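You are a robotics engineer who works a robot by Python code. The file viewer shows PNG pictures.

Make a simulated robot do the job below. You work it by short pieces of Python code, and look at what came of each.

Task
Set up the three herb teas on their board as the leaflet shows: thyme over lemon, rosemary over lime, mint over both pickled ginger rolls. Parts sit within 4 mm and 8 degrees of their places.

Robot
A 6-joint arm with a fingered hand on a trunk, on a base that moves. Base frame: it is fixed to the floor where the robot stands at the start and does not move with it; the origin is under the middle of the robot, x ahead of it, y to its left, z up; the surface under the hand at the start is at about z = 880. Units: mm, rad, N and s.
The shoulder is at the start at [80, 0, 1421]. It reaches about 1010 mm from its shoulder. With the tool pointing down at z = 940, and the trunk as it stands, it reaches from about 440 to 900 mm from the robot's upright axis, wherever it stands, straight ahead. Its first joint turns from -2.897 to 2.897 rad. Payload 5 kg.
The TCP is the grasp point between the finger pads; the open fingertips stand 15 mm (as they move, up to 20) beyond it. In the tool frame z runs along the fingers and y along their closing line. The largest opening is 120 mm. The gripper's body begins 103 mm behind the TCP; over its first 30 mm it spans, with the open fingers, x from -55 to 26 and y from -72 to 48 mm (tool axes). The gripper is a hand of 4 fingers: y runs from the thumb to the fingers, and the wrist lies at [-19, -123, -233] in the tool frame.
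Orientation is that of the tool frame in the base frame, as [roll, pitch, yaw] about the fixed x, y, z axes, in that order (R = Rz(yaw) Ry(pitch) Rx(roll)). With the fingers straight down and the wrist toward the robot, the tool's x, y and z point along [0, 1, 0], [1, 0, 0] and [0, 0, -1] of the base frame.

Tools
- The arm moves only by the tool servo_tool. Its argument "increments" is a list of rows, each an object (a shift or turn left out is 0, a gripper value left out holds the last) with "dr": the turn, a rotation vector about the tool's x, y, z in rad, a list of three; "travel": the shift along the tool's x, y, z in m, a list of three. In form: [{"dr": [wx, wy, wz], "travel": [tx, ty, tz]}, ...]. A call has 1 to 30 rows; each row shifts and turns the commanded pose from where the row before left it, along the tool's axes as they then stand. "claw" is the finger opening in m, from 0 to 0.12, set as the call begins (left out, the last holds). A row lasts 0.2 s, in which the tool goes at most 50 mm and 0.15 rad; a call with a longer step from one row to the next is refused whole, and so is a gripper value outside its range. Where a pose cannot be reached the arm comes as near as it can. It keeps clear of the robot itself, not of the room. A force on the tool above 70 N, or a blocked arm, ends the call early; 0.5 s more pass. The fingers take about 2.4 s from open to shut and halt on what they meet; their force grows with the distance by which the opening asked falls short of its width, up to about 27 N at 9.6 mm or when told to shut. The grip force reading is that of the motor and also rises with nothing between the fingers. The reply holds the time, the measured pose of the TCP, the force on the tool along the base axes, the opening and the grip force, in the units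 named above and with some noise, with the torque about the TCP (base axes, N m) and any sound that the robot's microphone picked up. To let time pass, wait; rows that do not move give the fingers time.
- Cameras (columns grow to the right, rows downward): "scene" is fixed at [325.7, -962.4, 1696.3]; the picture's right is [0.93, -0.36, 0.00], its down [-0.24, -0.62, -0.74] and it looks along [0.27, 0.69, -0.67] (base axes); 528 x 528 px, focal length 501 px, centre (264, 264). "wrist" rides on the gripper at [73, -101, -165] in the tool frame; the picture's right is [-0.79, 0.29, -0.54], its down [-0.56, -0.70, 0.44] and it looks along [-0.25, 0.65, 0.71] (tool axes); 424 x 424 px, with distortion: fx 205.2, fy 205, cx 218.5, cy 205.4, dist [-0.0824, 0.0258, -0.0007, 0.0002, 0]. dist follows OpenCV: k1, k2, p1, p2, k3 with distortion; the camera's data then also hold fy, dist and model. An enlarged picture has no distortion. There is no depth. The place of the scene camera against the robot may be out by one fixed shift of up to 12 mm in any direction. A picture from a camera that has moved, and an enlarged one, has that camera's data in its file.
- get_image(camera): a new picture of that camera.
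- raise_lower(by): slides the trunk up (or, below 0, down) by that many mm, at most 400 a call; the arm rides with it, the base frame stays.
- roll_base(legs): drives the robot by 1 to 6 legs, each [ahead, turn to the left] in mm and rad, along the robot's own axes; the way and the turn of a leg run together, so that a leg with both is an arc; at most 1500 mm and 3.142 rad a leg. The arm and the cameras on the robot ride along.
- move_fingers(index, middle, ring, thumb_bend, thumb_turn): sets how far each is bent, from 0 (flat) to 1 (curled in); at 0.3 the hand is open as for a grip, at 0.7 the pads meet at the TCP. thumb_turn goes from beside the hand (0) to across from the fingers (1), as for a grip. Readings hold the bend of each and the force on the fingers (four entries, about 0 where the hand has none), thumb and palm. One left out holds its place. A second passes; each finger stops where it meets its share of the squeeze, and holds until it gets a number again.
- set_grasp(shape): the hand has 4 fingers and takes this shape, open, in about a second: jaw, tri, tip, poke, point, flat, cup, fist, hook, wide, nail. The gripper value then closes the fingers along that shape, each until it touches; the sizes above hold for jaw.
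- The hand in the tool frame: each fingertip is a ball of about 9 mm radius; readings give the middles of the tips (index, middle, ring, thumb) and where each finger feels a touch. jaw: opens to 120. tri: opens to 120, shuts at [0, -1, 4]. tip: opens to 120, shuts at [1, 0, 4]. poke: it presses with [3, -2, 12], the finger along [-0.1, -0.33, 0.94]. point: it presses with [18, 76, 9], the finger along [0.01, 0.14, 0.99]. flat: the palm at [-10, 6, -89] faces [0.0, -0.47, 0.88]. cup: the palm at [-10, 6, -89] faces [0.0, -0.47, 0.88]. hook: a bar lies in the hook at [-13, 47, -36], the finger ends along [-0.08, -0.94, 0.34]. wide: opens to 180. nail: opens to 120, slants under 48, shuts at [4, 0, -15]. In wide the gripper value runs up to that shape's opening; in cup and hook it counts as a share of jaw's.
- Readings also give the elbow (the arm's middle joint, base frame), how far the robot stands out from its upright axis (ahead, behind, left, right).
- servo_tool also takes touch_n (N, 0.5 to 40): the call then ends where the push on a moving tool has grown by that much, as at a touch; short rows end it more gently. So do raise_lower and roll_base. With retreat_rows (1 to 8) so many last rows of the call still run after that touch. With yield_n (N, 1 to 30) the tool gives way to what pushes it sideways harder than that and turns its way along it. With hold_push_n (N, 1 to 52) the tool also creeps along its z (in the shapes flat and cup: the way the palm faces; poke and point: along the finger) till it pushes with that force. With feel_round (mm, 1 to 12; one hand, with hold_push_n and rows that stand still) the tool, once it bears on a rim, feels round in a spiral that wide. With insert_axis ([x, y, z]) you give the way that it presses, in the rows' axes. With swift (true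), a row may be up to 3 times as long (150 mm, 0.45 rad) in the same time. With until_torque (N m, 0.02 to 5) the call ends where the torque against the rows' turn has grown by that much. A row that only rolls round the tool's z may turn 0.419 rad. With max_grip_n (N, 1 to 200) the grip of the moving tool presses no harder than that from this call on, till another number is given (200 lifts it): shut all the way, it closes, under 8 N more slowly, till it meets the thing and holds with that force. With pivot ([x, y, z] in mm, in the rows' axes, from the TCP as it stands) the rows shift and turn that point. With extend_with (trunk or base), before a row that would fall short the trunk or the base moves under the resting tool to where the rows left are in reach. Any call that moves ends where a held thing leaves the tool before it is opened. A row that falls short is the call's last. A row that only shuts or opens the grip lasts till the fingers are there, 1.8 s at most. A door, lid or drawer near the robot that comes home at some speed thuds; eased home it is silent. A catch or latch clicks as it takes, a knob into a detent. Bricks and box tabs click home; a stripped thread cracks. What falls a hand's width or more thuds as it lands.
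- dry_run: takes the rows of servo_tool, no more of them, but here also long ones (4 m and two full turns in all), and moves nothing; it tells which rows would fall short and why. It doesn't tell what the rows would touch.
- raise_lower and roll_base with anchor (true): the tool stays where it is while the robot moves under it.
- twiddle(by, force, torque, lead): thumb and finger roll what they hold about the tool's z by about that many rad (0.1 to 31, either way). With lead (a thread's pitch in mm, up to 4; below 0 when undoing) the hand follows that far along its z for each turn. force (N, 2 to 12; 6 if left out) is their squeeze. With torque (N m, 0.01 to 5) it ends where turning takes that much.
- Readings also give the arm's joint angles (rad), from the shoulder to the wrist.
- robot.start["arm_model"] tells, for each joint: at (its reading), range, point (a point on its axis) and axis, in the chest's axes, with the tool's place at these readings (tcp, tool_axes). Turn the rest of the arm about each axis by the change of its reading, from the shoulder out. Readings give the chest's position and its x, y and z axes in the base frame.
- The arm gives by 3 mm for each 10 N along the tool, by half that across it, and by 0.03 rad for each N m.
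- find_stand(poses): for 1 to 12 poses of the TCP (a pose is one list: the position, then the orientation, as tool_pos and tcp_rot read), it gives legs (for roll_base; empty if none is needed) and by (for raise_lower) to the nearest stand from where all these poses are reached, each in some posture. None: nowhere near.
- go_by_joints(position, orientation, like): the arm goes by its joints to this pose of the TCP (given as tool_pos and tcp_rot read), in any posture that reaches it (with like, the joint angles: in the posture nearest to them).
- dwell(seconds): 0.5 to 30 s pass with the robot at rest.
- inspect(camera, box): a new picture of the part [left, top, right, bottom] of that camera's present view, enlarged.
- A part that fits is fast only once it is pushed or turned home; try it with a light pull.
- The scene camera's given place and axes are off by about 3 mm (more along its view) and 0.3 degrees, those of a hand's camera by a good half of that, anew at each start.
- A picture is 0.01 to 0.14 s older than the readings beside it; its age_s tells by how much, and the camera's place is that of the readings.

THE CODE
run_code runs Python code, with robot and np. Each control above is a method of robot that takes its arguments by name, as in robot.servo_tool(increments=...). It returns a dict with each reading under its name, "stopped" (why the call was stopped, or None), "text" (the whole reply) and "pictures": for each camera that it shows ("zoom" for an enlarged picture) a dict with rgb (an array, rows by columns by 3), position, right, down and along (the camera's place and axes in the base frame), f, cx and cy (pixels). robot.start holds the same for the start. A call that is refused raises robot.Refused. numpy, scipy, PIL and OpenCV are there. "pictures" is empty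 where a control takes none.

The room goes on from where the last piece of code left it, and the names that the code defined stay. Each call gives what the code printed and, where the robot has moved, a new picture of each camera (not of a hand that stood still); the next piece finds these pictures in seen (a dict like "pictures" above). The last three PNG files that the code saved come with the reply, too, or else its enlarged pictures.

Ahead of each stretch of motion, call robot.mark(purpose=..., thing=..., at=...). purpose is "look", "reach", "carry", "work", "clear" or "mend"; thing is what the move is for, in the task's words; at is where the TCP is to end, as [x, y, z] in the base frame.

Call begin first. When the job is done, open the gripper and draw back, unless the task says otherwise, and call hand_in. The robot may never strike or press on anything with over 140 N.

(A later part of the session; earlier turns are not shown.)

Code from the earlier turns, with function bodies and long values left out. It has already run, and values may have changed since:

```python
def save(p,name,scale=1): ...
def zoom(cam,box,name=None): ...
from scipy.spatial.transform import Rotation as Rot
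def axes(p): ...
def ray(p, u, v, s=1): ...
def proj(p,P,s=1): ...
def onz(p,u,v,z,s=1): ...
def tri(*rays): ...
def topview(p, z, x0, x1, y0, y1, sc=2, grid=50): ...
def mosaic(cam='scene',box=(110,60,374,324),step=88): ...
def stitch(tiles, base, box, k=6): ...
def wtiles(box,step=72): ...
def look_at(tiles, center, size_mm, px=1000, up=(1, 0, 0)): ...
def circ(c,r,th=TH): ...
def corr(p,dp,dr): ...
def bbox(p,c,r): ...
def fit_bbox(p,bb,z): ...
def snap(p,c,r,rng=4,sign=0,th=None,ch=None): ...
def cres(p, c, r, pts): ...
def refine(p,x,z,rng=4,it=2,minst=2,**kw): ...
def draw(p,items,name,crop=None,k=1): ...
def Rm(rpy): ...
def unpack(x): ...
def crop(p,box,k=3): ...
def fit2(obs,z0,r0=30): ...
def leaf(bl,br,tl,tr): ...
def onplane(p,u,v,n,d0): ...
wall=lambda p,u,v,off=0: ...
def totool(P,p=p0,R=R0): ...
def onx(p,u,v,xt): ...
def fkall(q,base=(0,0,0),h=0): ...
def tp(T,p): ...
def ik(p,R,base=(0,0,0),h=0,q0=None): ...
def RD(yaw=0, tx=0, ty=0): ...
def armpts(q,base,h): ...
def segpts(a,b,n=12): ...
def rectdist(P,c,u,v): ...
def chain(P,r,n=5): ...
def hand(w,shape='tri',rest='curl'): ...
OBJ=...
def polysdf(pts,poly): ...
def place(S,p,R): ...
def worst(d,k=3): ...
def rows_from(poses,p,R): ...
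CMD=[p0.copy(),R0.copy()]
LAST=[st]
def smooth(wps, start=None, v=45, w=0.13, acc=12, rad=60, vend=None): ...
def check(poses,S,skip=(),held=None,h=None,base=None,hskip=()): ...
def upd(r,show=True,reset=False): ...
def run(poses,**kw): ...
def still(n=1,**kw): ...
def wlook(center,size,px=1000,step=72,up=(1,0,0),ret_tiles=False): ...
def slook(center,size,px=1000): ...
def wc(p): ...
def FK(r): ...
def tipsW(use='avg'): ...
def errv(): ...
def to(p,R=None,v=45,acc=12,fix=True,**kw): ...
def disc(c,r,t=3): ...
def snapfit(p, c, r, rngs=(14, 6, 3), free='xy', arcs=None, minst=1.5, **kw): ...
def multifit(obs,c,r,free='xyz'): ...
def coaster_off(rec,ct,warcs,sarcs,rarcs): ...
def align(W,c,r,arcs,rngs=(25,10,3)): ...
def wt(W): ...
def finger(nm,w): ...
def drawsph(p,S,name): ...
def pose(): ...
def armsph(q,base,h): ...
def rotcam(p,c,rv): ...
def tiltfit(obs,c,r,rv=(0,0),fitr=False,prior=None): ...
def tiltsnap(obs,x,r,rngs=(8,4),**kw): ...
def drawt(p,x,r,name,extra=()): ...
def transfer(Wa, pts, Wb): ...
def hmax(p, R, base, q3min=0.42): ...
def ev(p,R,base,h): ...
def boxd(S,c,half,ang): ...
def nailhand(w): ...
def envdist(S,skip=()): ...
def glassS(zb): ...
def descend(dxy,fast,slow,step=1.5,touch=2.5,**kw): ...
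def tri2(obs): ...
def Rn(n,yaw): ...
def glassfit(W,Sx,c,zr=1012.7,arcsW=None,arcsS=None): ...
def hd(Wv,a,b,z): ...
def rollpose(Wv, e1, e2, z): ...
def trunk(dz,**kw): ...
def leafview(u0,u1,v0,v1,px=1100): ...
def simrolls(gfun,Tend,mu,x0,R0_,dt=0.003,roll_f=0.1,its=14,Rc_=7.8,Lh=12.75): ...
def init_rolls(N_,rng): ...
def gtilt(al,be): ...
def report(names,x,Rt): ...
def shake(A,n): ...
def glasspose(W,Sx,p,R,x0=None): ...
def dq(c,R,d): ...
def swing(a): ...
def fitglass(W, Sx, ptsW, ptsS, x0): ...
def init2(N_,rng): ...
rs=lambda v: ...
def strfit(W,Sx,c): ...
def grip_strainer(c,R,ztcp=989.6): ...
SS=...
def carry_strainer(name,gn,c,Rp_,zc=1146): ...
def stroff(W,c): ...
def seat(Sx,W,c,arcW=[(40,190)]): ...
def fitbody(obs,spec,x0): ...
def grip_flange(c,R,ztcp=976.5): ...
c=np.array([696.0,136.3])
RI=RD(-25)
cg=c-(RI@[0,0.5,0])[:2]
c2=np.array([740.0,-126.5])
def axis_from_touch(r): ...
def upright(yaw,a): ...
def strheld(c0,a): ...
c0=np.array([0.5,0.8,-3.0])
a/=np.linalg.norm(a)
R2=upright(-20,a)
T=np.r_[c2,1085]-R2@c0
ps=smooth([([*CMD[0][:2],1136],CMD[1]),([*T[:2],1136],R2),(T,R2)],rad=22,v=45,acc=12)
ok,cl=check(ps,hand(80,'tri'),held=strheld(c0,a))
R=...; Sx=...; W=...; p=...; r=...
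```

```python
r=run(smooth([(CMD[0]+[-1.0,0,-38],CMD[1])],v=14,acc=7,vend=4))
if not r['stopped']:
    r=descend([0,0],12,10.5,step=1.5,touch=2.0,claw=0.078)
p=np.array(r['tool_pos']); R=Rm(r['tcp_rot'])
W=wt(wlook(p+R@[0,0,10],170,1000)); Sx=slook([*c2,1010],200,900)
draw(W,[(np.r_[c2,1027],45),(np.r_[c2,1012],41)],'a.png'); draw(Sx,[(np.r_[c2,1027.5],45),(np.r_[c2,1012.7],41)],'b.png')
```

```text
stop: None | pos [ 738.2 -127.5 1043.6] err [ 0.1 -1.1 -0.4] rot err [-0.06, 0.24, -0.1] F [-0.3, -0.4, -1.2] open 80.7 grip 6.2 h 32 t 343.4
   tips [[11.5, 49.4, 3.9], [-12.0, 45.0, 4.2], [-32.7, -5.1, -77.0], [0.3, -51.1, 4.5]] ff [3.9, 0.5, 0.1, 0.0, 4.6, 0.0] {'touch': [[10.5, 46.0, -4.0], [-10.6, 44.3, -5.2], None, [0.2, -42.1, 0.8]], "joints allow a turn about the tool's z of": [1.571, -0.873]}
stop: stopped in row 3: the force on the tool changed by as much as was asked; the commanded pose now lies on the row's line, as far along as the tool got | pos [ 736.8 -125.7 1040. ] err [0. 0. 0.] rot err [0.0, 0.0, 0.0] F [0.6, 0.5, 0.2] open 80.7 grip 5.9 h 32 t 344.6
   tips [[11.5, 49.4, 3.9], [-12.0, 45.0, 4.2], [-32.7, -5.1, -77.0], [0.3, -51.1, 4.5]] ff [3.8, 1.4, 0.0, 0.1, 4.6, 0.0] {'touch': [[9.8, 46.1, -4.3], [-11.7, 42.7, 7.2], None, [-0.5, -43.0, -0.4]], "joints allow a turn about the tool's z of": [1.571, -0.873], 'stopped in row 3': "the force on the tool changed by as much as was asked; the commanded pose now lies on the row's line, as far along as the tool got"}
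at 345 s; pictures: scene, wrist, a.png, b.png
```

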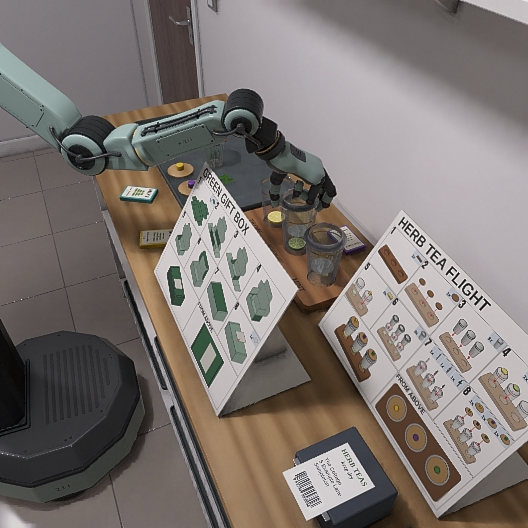

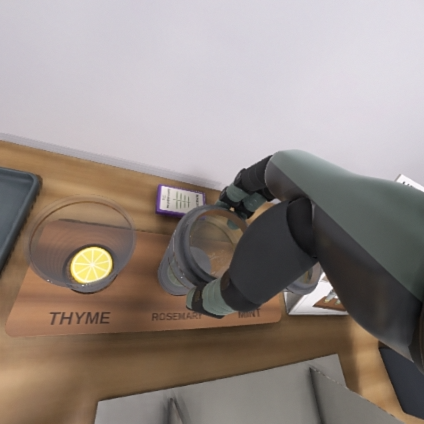

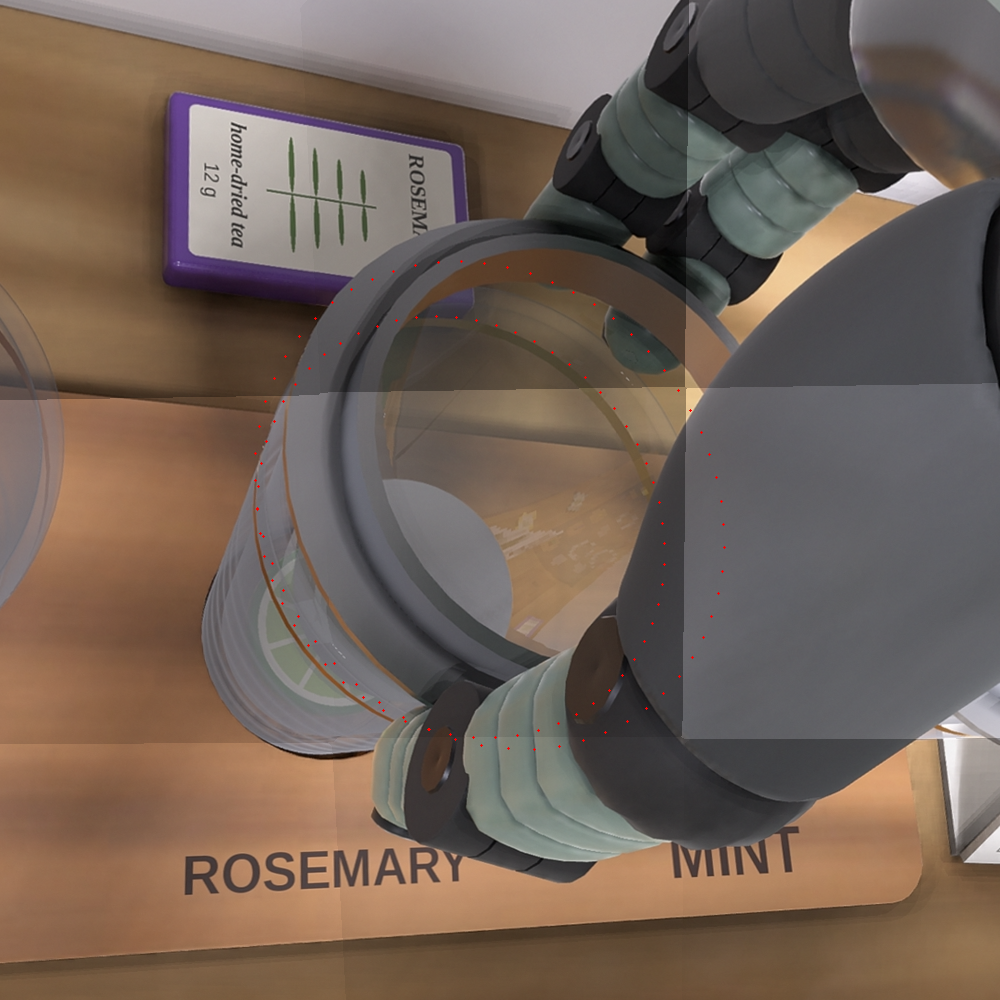

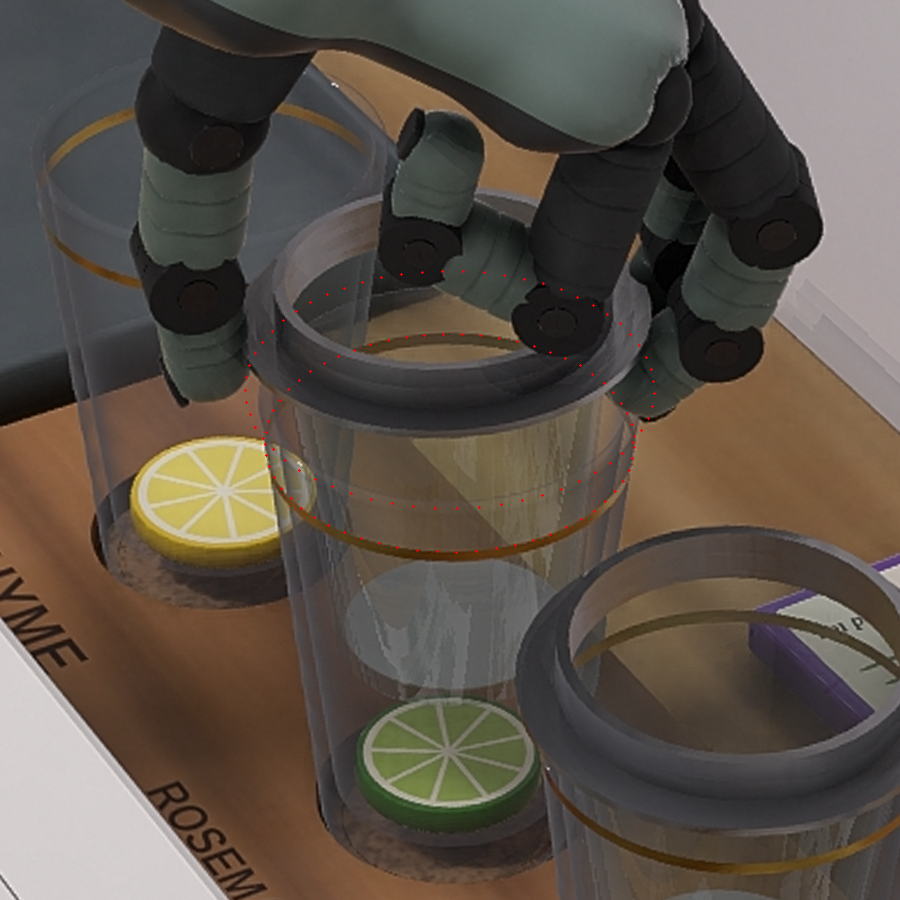

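```python
print(LAST[0]['bend'])
r=upd(robot.move_fingers(middle=0.41))
if not r['stopped'] and r['finger forces'][0]>1:
    r=descend([1.0,-0.5],9,9,step=1.5,touch=2.0)
p=np.array(r['tool_pos']); R=Rm(r['tcp_rot'])
W=wt(wlook(p+R@[0,0,10],170,1000)); Sx=slook([*c2,1010],200,900)
draw(W,[(np.r_[c2,1027],45),(np.r_[c2,1012],41)],'a.png'); draw(Sx,[(np.r_[c2,1027.5],45),(np.r_[c2,1012.7],41)],'b.png')
```

```text
[0.43, 0.46, 1.0, 0.42, 0.99]
stop: None | pos [ 736.8 -125.6 1039.5] err [ 0.   0.1 -0.5] rot err [0.09, 0.09, -0.1] F [-0.2, -0.1, -0.6] open 85.9 grip 4.5 h 32 t 345.4
   tips [[11.0, 50.3, 3.6], [-12.4, 51.5, 4.0], [-32.7, -5.1, -77.0], [0.3, -50.3, 3.7]] ff [4.2, 0.0, 0.0, 0.1, 4.5, 0.0] {'mean force': [-0.08, -0.27, -0.59], 'touch': [[9.3, 45.9, -3.4], None, None, [0.1, -43.8, -0.6]]}
stop: None | pos [ 738.9 -127.9 1021.3] err [ 1.1 -1.7 -0.7] rot err [0.09, 0.09, -0.1] F [1.3, -0.1, -0.9] open 85.7 grip 3.8 h 32 t 347.3
   tips [[11.0, 50.3, 3.6], [-12.0, 52.2, 3.6], [-32.7, -5.1, -77.0], [0.3, -50.3, 3.7]] ff [4.2, 0.0, 0.1, 0.0, 3.9, 0.0] {'touch': [[9.6, 45.8, -2.9], None, None, [-1.2, -43.1, -0.1]], "joints allow a turn about the tool's z of": [1.571, -0.873]}
at 347 s; pictures: scene, wrist, a.png, b.png
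```

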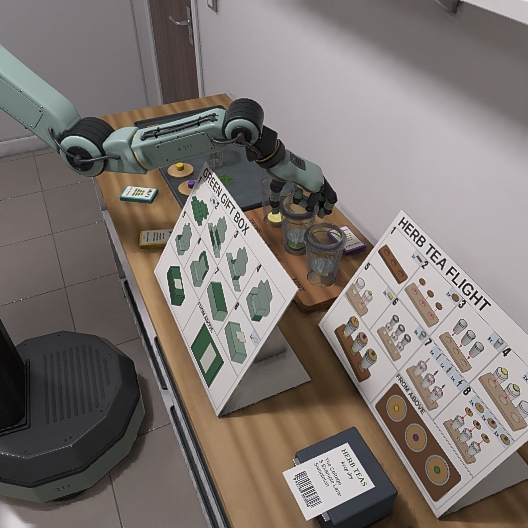

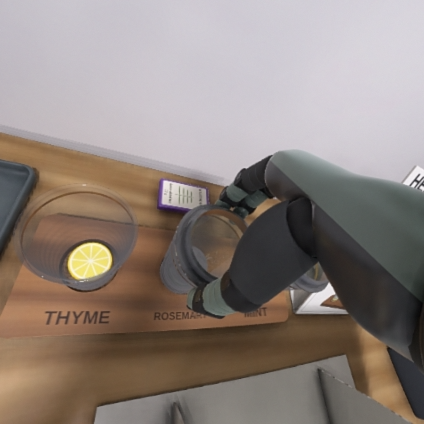

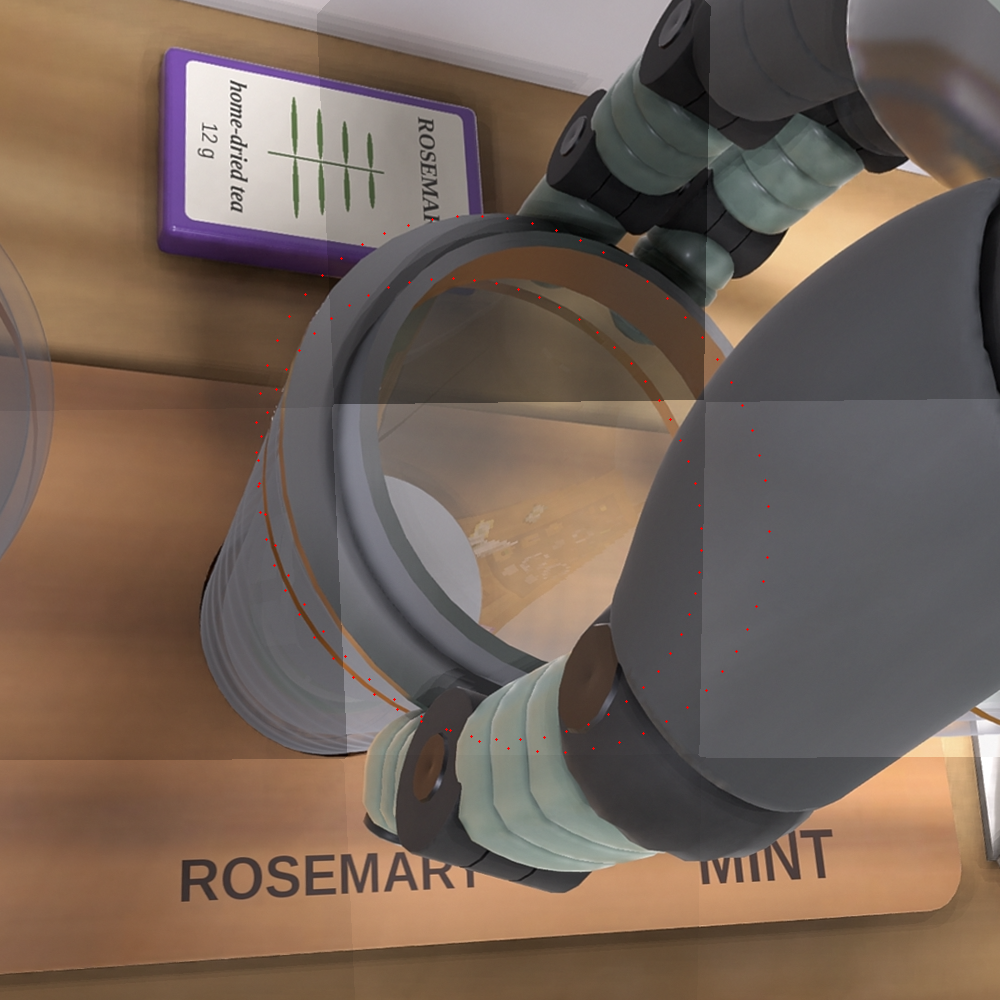

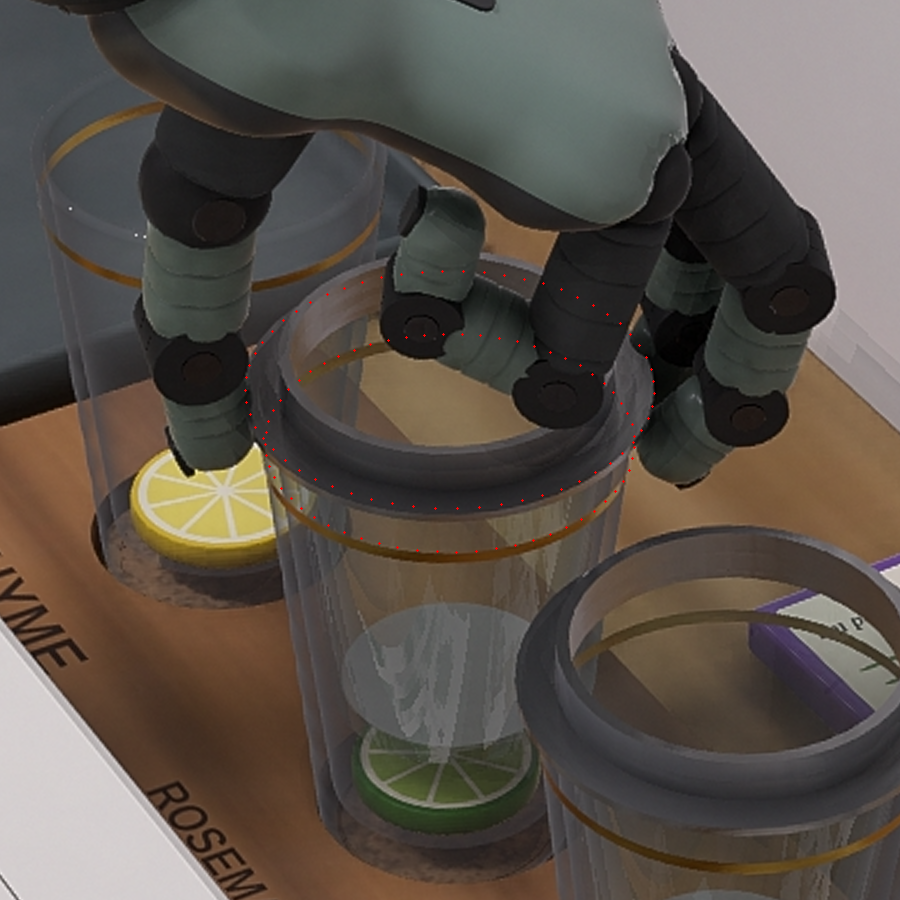

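```python
robot.mark(purpose='clear',thing='second strainer',at=[739.0,-127.0,1075.0])
r=still(2,claw=0.104)
OBJ['I2']=['io',741.0,-127.2,940.5]; OBJ['G2'][0]='g'
cA=np.array([674.1,346.8]); RA=RD(-15)
if r['opening']>98:
    p=CMD[0].copy()
    ps=smooth([([*p[:2],1078],CMD[1]),([700,200,1066],RD(-17)),([*cA,1040],RA),([*cA,1006],RA)],rad=35,v=48,acc=12)
    ok,cl=check(ps[3:],hand(104,'tri'))
    if ok and cl>3:
        robot.mark(purpose='reach',thing='third strainer',at=[674.1,346.8,972.0])
        r=run(ps)
        W=wt(wlook([*cA,975],190,1000)); Sx=slook([*cA,950],220,900)
        draw(W,[([*cA,975.5],45)],'a.png'); draw(Sx,[([*cA,987],37.2),([*cA,976.5],45),([*cA,889],26.5)],'b.png')
        strfit(W,Sx,cA)
        S2=slook([*c2,1000],220,900); draw(S2,[(np.r_[c2,1027.5],45),(np.r_[c2,1038],37.2),(np.r_[c2,1012.7],41)],'c.png')
```

```text
stop: None | pos [ 737.3 -127.4 1021.3] err [-0.5 -1.2 -0.7] rot err [0.09, 0.09, -0.1] F [-0.2, 0.1, -0.2] open 104.2 grip 0.0 h 32 t 348.9
   tips [[11.5, 60.9, 4.6], [-10.7, 61.5, 3.4], [-33.7, -8.8, -66.5], [-0.1, -62.1, 4.1]] ff [0.0, 0.0, 0.0, 0.0, 0.0, 0.0] {'mean force': [0.38, -0.19, -0.08], "joints allow a turn about the tool's z of": [1.571, -0.873]}
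rows 13 ikerr 0.0 q3min 1.45 q5max 1.66 dq 0.23 [('iA', 20.1), ('I2', 24.5), ('G1', 31.2), ('G2', 34.2)]
stop: None | pos [ 674.   346.6 1004.2] err [-0.1 -0.2 -1.8] rot err [0.19, 0.04, 0.17] F [0.3, -0.8, 0.4] open 104.3 grip 0.0 h 32 t 352.5
   tips [[11.5, 60.9, 4.6], [-10.7, 61.5, 3.4], [-33.0, -9.0, -64.9], [-0.1, -62.1, 4.1]] ff [0.1, 0.0, 0.1, 0.0, 0.0, 0.0] {"joints allow a turn about the tool's z of": [1.047, -2.793]}
wrist flange xyz (array([673.8, 349. , 974.7,  45. ]), (74, 114, 0.76)) xy (array([673.3, 349.2, 975.5,  45. ]), (69, 114, 0.51)) scene collar (array([675.3, 343.9, 987. ,  37.2]), (62, 107, 0.62))
at 353 s; pictures: scene, wrist, a.png, b.png, c.png
```

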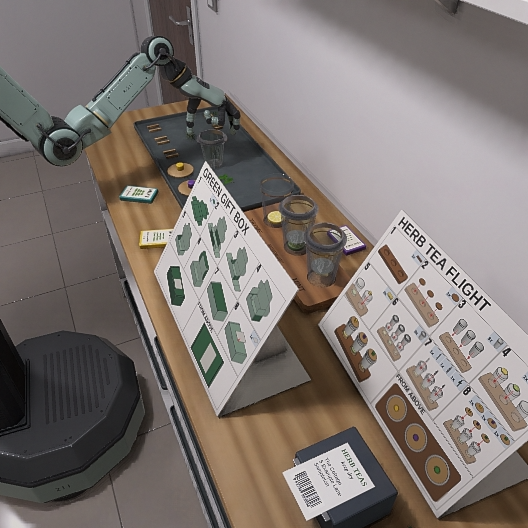

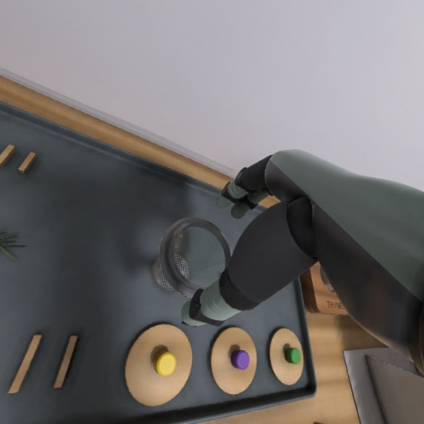

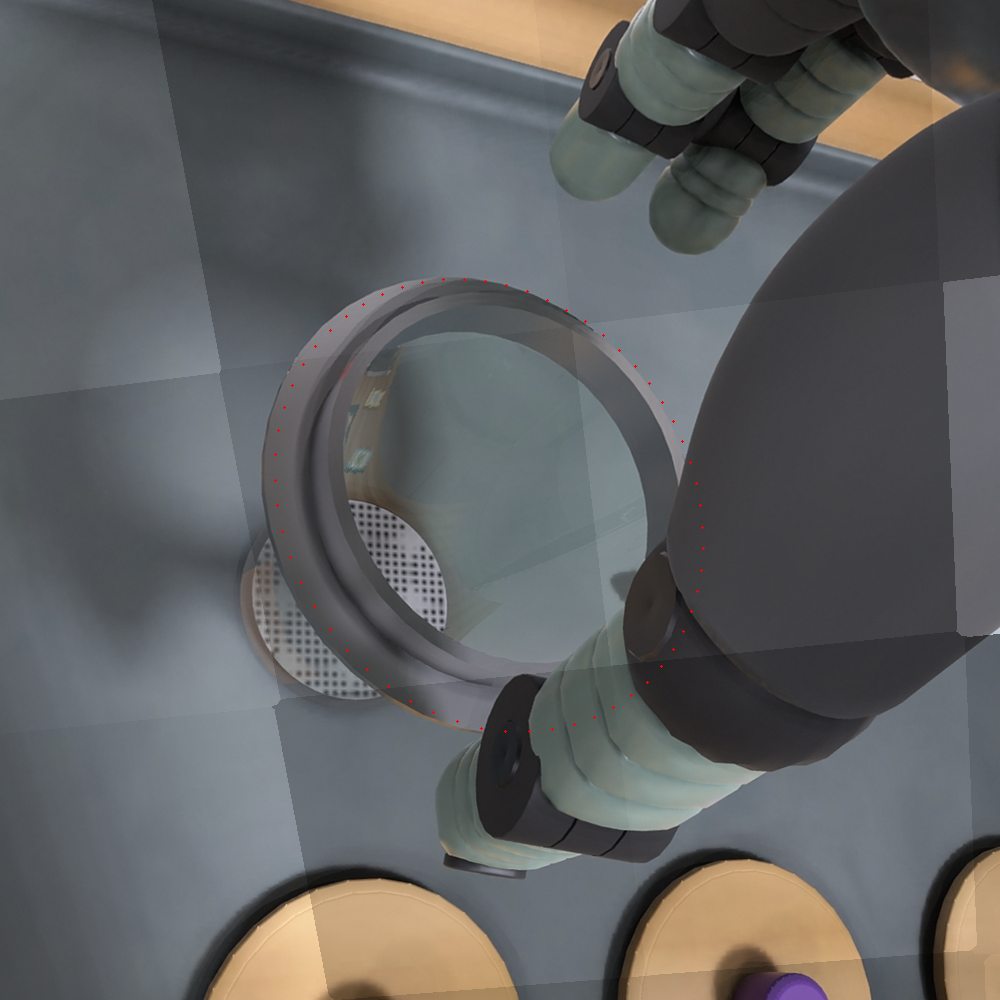

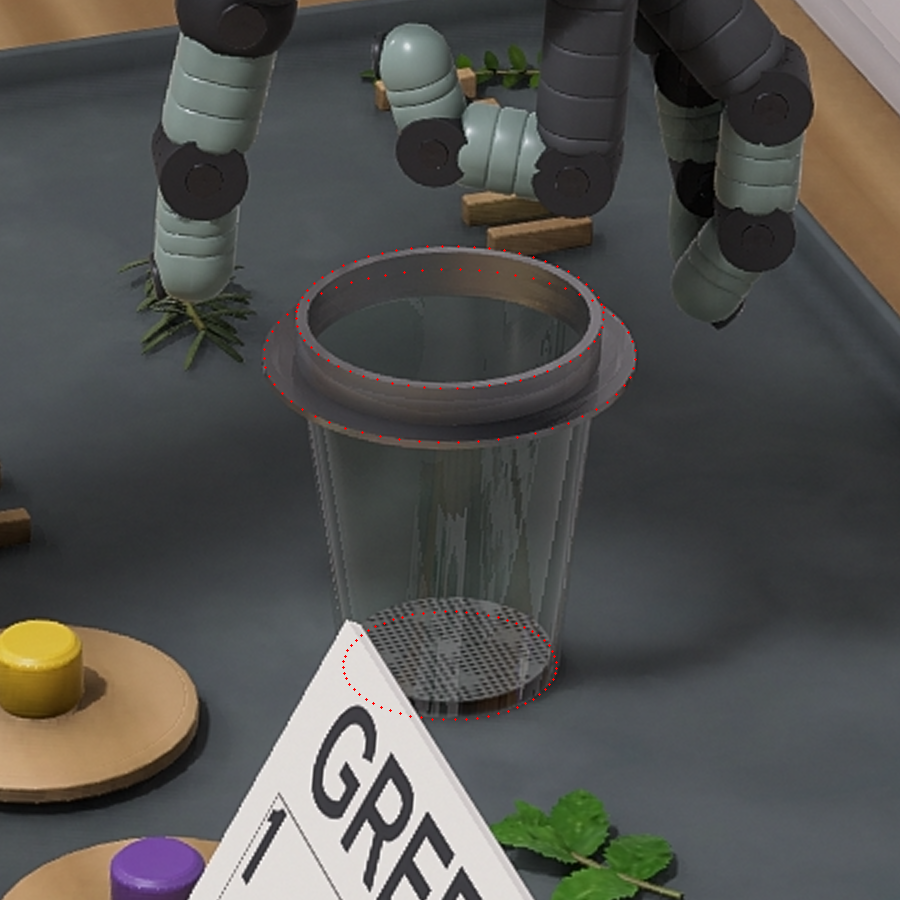

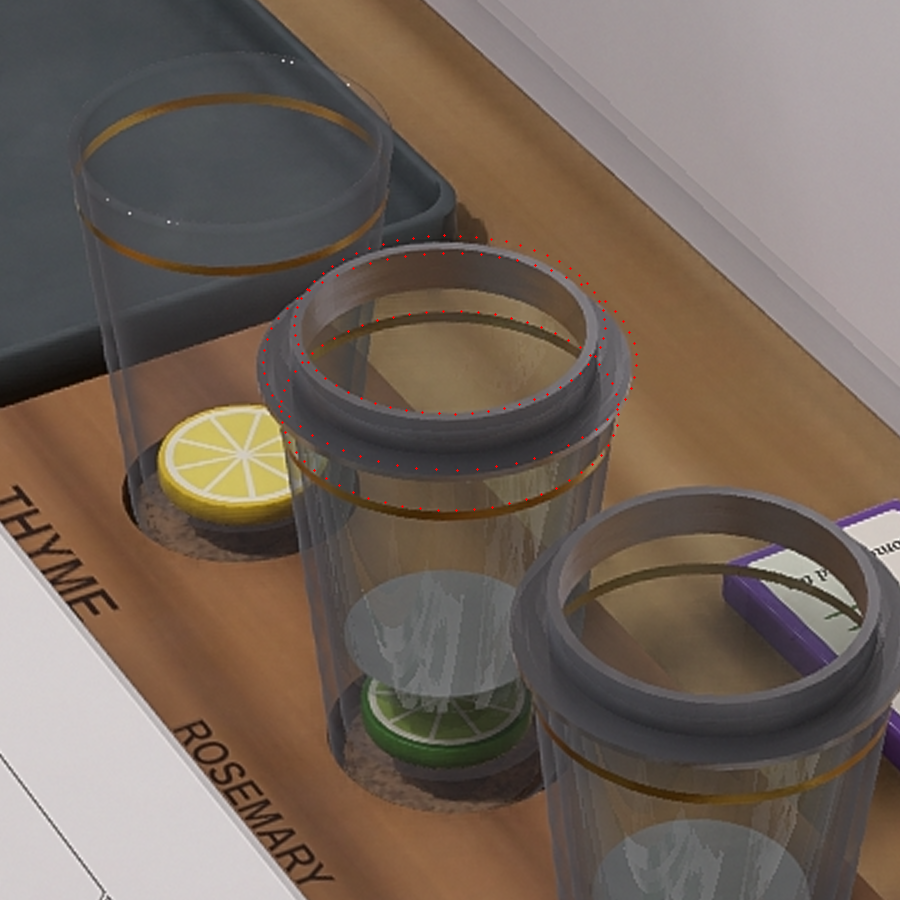

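```python
OBJ['I2']=['io',738.4,-127.3,940.5]
cA=np.array([674.0,347.8])
def grip_flange(c,R,ztcp=972,claw=0.075):
    e=errv(); p1=np.r_[c[:2]-e[:2]*0.7,ztcp-e[2]*0.5]
    r=run(smooth([(p1,R)],v=14,acc=8),claw=0.104,touch_n=3)
    d=np.r_[c[:2],ztcp]-np.array(r['tool_pos']); print('left',d)
    if not r['stopped'] and np.abs(d[:2]).max()<3 and -1.0<d[2]<4:
        r=still(1,claw=claw,max_grip_n=6); return r
r=grip_flange(cA-(RA@[0,0.5,0])[:2],RA,ztcp=971.6)
if r is not None and r.get('touch') and all(r['touch'][i] is not None for i in (0,3)) and max(r['touch'][0][2],r['touch'][3][2])<1.5:
    robot.mark(purpose='carry',thing='third strainer',at=[733.5,-10.8,1024.0])
    r=run(smooth([(CMD[0]+[0,0,30],CMD[1])],v=14,acc=5,vend=8))
p=np.array(LAST[0]['tool_pos']); R=Rm(LAST[0]['tcp_rot'])
W=wt(wlook(p+R@[0,0,20],190,1000)); Sx=slook(p+R@[0,0,30],220,900)
draw(W,[(p+R@[0,0,-3],45)],'a.png'); draw(Sx,[(p+R@[0,0,-15],37.2),(p+R@[0,0,-5],45),(p+R@[0,0,82],26.5)],'b.png')
```

```text
stop: None | pos [673.5 347.7 973. ] err [-0.1 -0.4  0.5] rot err [0.19, 0.04, 0.17] F [-0.4, -0.6, -1.0] open 104.3 grip 0.2 h 32 t 354.3
   tips [[11.5, 60.9, 4.6], [-10.7, 61.5, 3.4], [-33.0, -9.0, -64.9], [-0.1, -62.1, 4.1]] ff [0.0, 0.0, 0.0, 0.0, 0.0, 0.1] {"joints allow a turn about the tool's z of": [1.222, -2.618]}
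left [ 0.   0.2 -1.4]
at 354 s; pictures: scene, wrist, a.png, b.png
```

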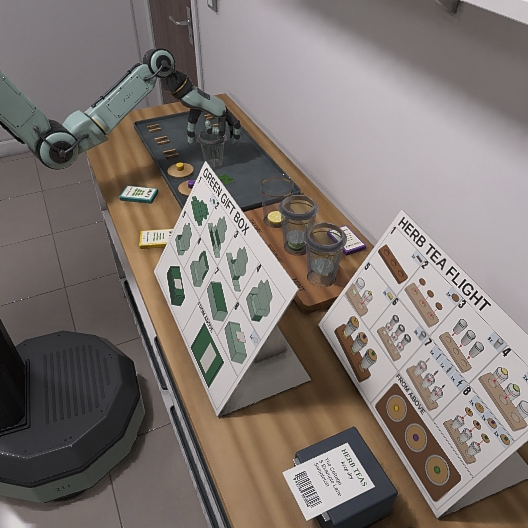

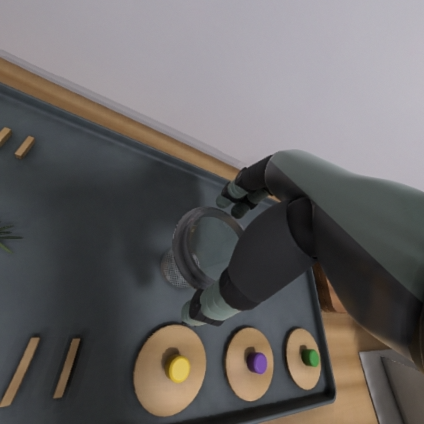

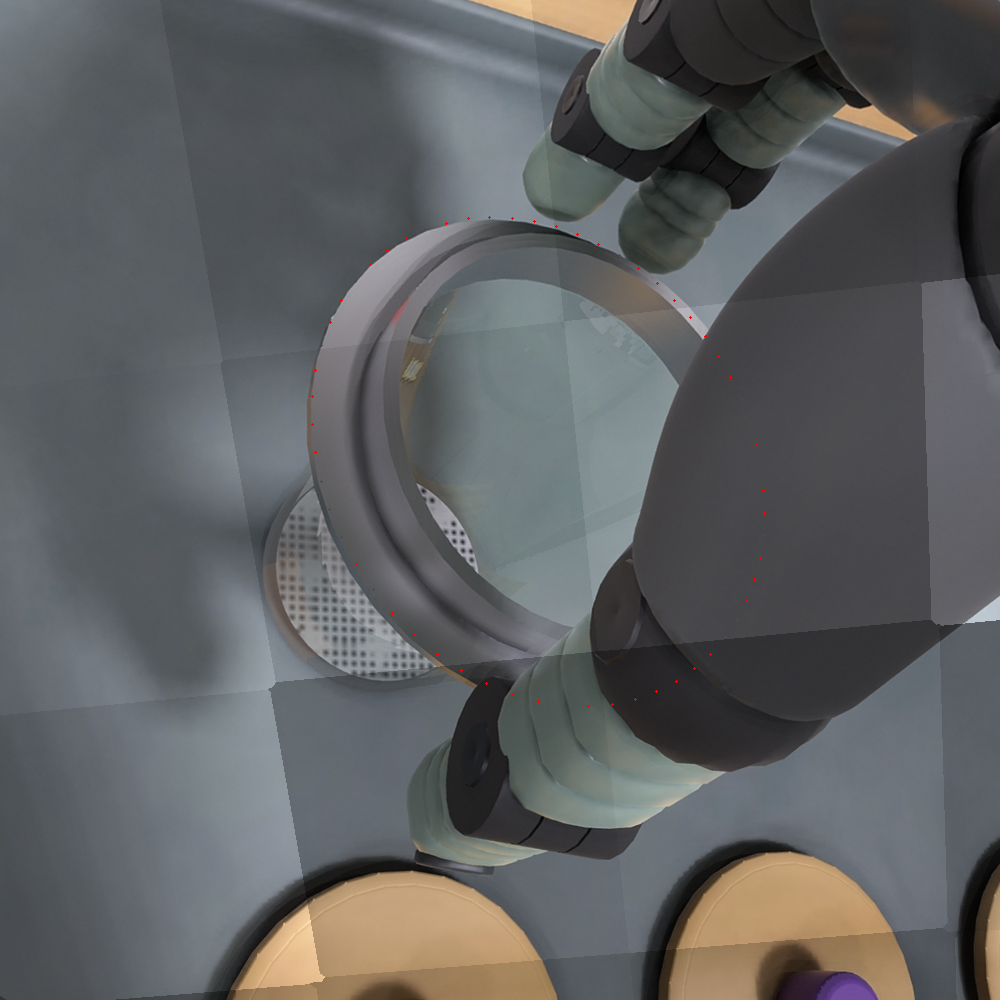

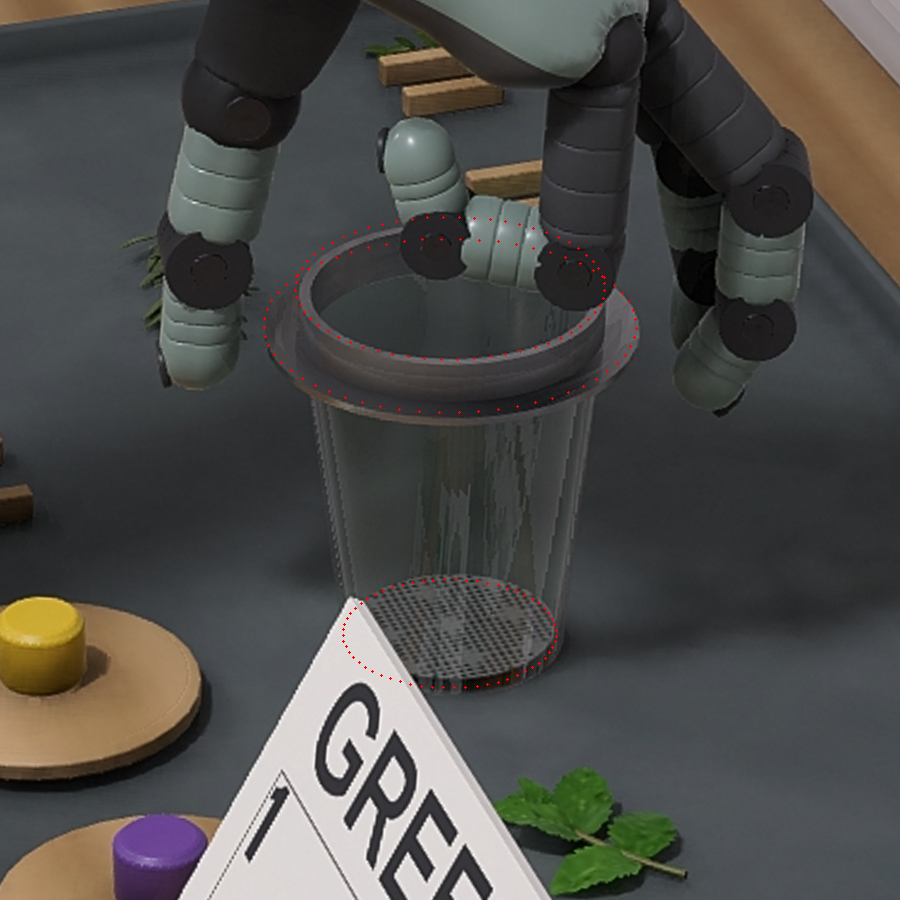

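```python
p1=CMD[0]+[0,0,-1.5]
r=run([(p1,RA),(p1,RA),(p1,RA),(p1,RA),(p1,RA)],claw=0.075,max_grip_n=6)
if r.get('touch') and all(r['touch'][i] is not None for i in (0,3)) and max(r['touch'][0][2],r['touch'][3][2])<1.5 and r['gripper_force']>4.5:
    robot.mark(purpose='carry',thing='third strainer',at=[733.5,-10.8,1024.0])
    r=run(smooth([(CMD[0]+[0,0,30],CMD[1])],v=14,acc=5,vend=8))
p=np.array(LAST[0]['tool_pos']); R=Rm(LAST[0]['tcp_rot'])
W=wt(wlook(p+R@[0,0,20],190,1000)); Sx=slook(p+R@[0,0,30],220,900)
draw(W,[(p+R@[0,0,-3],45)],'a.png'); draw(Sx,[(p+R@[0,0,-15],37.2),(p+R@[0,0,-5],45),(p+R@[0,0,82],26.5)],'b.png')
```

```text
stop: None | pos [674.8 348.  971.5] err [ 1.2 -0.1  0.5] rot err [0.3, 0.01, 0.17] F [-0.4, -0.6, -0.6] open 79.6 grip 6.2 h 32 t 355.8
   tips [[11.7, 48.1, 4.3], [-12.2, 46.5, 4.3], [-32.5, -8.9, -71.6], [-0.1, -51.8, 2.8]] ff [3.6, 1.5, 0.0, 0.0, 5.5, 0.1] {'mean force': [-0.32, -0.12, 0.08], 'touch': [[9.8, 44.0, -2.0], [-11.3, 44.4, -3.4], None, [-0.2, -44.3, -1.6]], "joints allow a turn about the tool's z of": [1.222, -2.618]}
stop: None | pos [ 673.7  348.8 1002.5] err [0.1 0.7 1.5] rot err [0.29, -0.04, 0.17] F [-0.1, 0.2, -1.3] open 78.0 grip 5.5 h 32 t 357.0
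   tips [[10.6, 46.9, 5.0], [-12.6, 43.9, 4.4], [-32.8, -5.1, -78.6], [0.2, -50.1, 3.8]] ff [3.2, 1.5, 0.0, 0.0, 4.9, 0.0] {'touch': [[9.9, 44.6, -8.8], [-10.9, 42.2, -2.6], None, [-0.4, -42.7, -2.1]], "joints allow a turn about the tool's z of": [1.047, -2.793]}
at 357 s; pictures: scene, wrist, a.png, b.png
```

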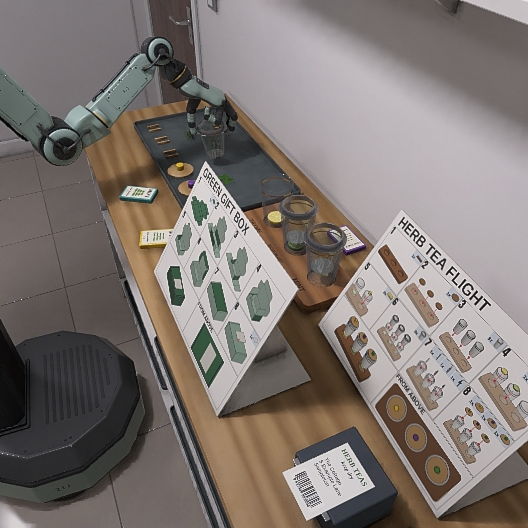

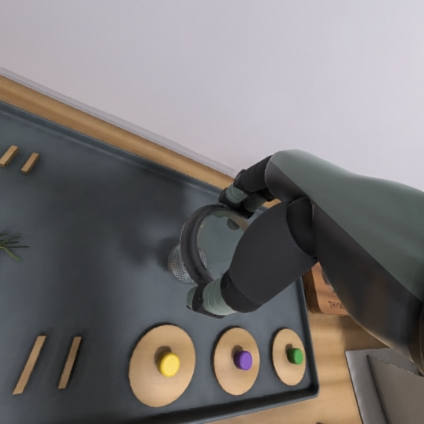

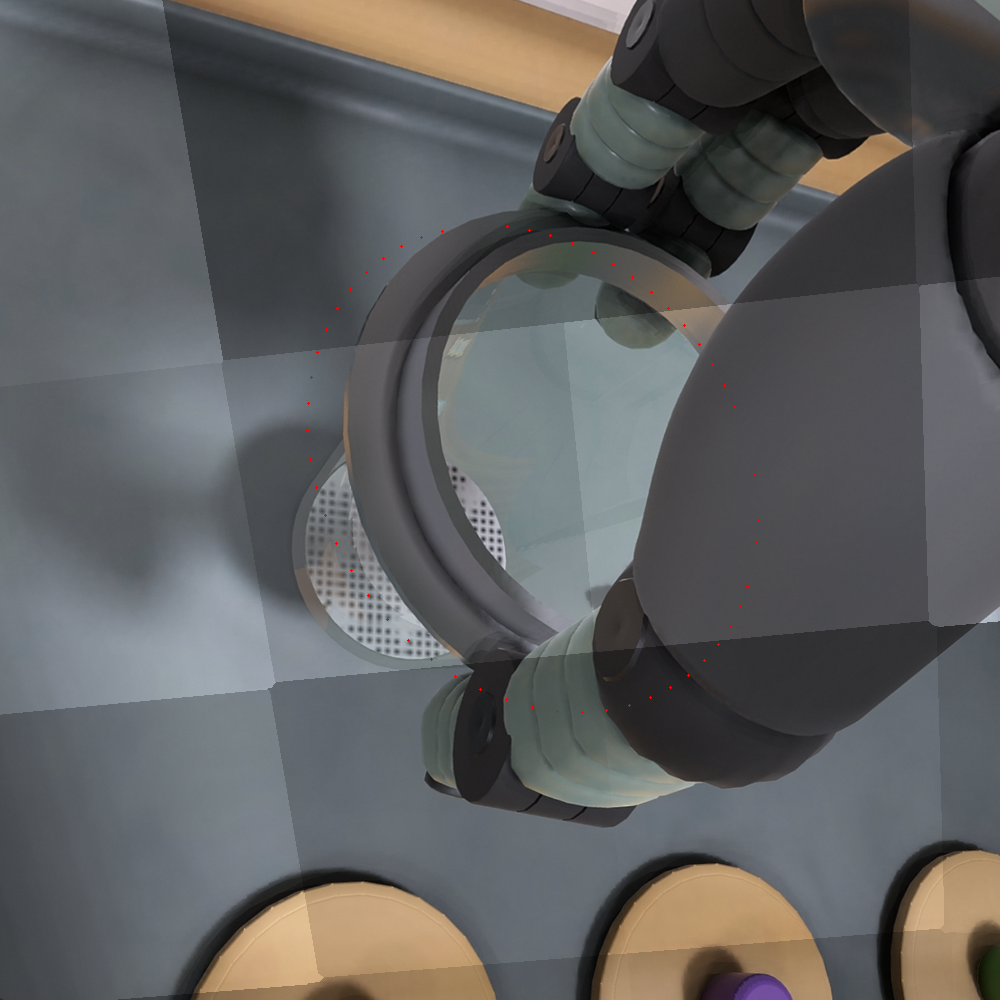

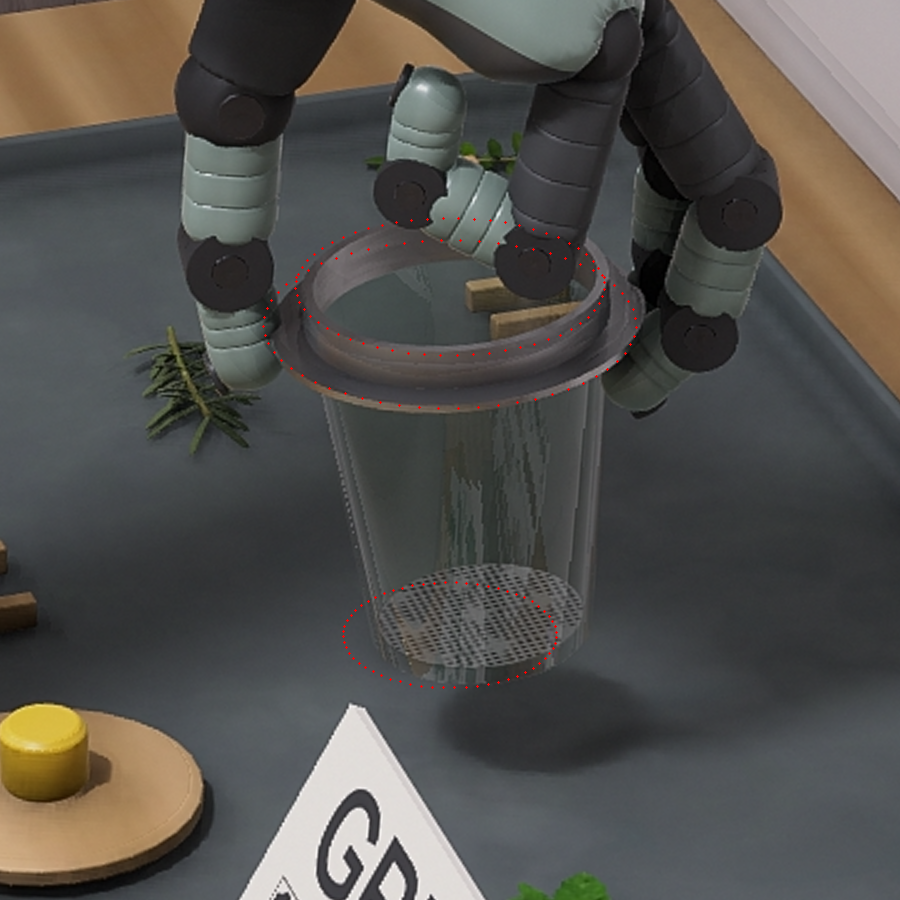

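```python
obs=[(Sx,[('f',273,330),('f',643,312),('f',450,407),('f',350,391),('f',560,390),('f',300,365),('f',620,355),('m',379,620),('m',585,608),('m',480,564),('m',480,668),('m',410,583),('m',555,650)]),
     (W,[('f',520,211),('f',470,221),('f',410,258),('f',365,320),('f',345,400),('f',352,480),('f',390,570),('f',440,640),('m',306,550),('m',320,490),('m',340,620),('m',400,658),('m',505,545),('m',480,490)])]
x,res=fitbody(obs,{'f':(0,45),'m':(-83,25.5)},np.r_[p+[0,0,5],0,0]); print(x.round(3).tolist(),res)
print(R.T@(x[:3]-p))
```

```text
[674.208, 344.027, 1010.497, -0.013, -0.065] [ 2.   0.7 -0.1  6.2 -3.3  9.7 -1.1  2.1 -3.2 -4.   2.2 -2.  -0.4  1.3  1.   1.2 -0.1 -1.2 -1.   0.7 -3.9  0.8  0.6  4.5 -0.6  0.5  1.8]
[-4.4  1.7 -8. ]
at 357 s; pictures: none, as the robot has not moved
```

```python
r=upd(robot.dwell(seconds=1.0))
p=np.array(LAST[0]['tool_pos']); R=Rm(LAST[0]['tcp_rot'])
W2=wt(wlook(p+R@[0,0,20],190,1000)); Sx2=slook(p+R@[0,0,30],220,900)
draw(W2,[(p+R@[0,0,-3],45)],'a.png'); draw(Sx2,[(p+R@[0,0,-15],37.2),(p+R@[0,0,-5],45),(p+R@[0,0,82],26.5)],'b.png')
```

```text
stop: None | pos [ 673.7  348.7 1002.3] err [0.1 0.6 1.3] rot err [0.3, 0.01, 0.17] F [0.3, 0.4, -0.9] open 77.4 grip 5.7 h 32 t 358.0
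   tips [[10.6, 46.9, 5.0], [-12.4, 43.9, 5.8], [-32.8, -5.1, -78.6], [0.2, -50.1, 3.8]] ff [3.3, 1.4, 0.0, 0.0, 5.1, 0.0] {'mean force': [0.03, -0.05, -0.72], 'touch': [[10.0, 43.9, -8.3], [-11.1, 42.3, -2.6], None, [-0.7, -43.5, -2.4]]}
at 358 s; pictures: scene, wrist, a.png, b.png
```

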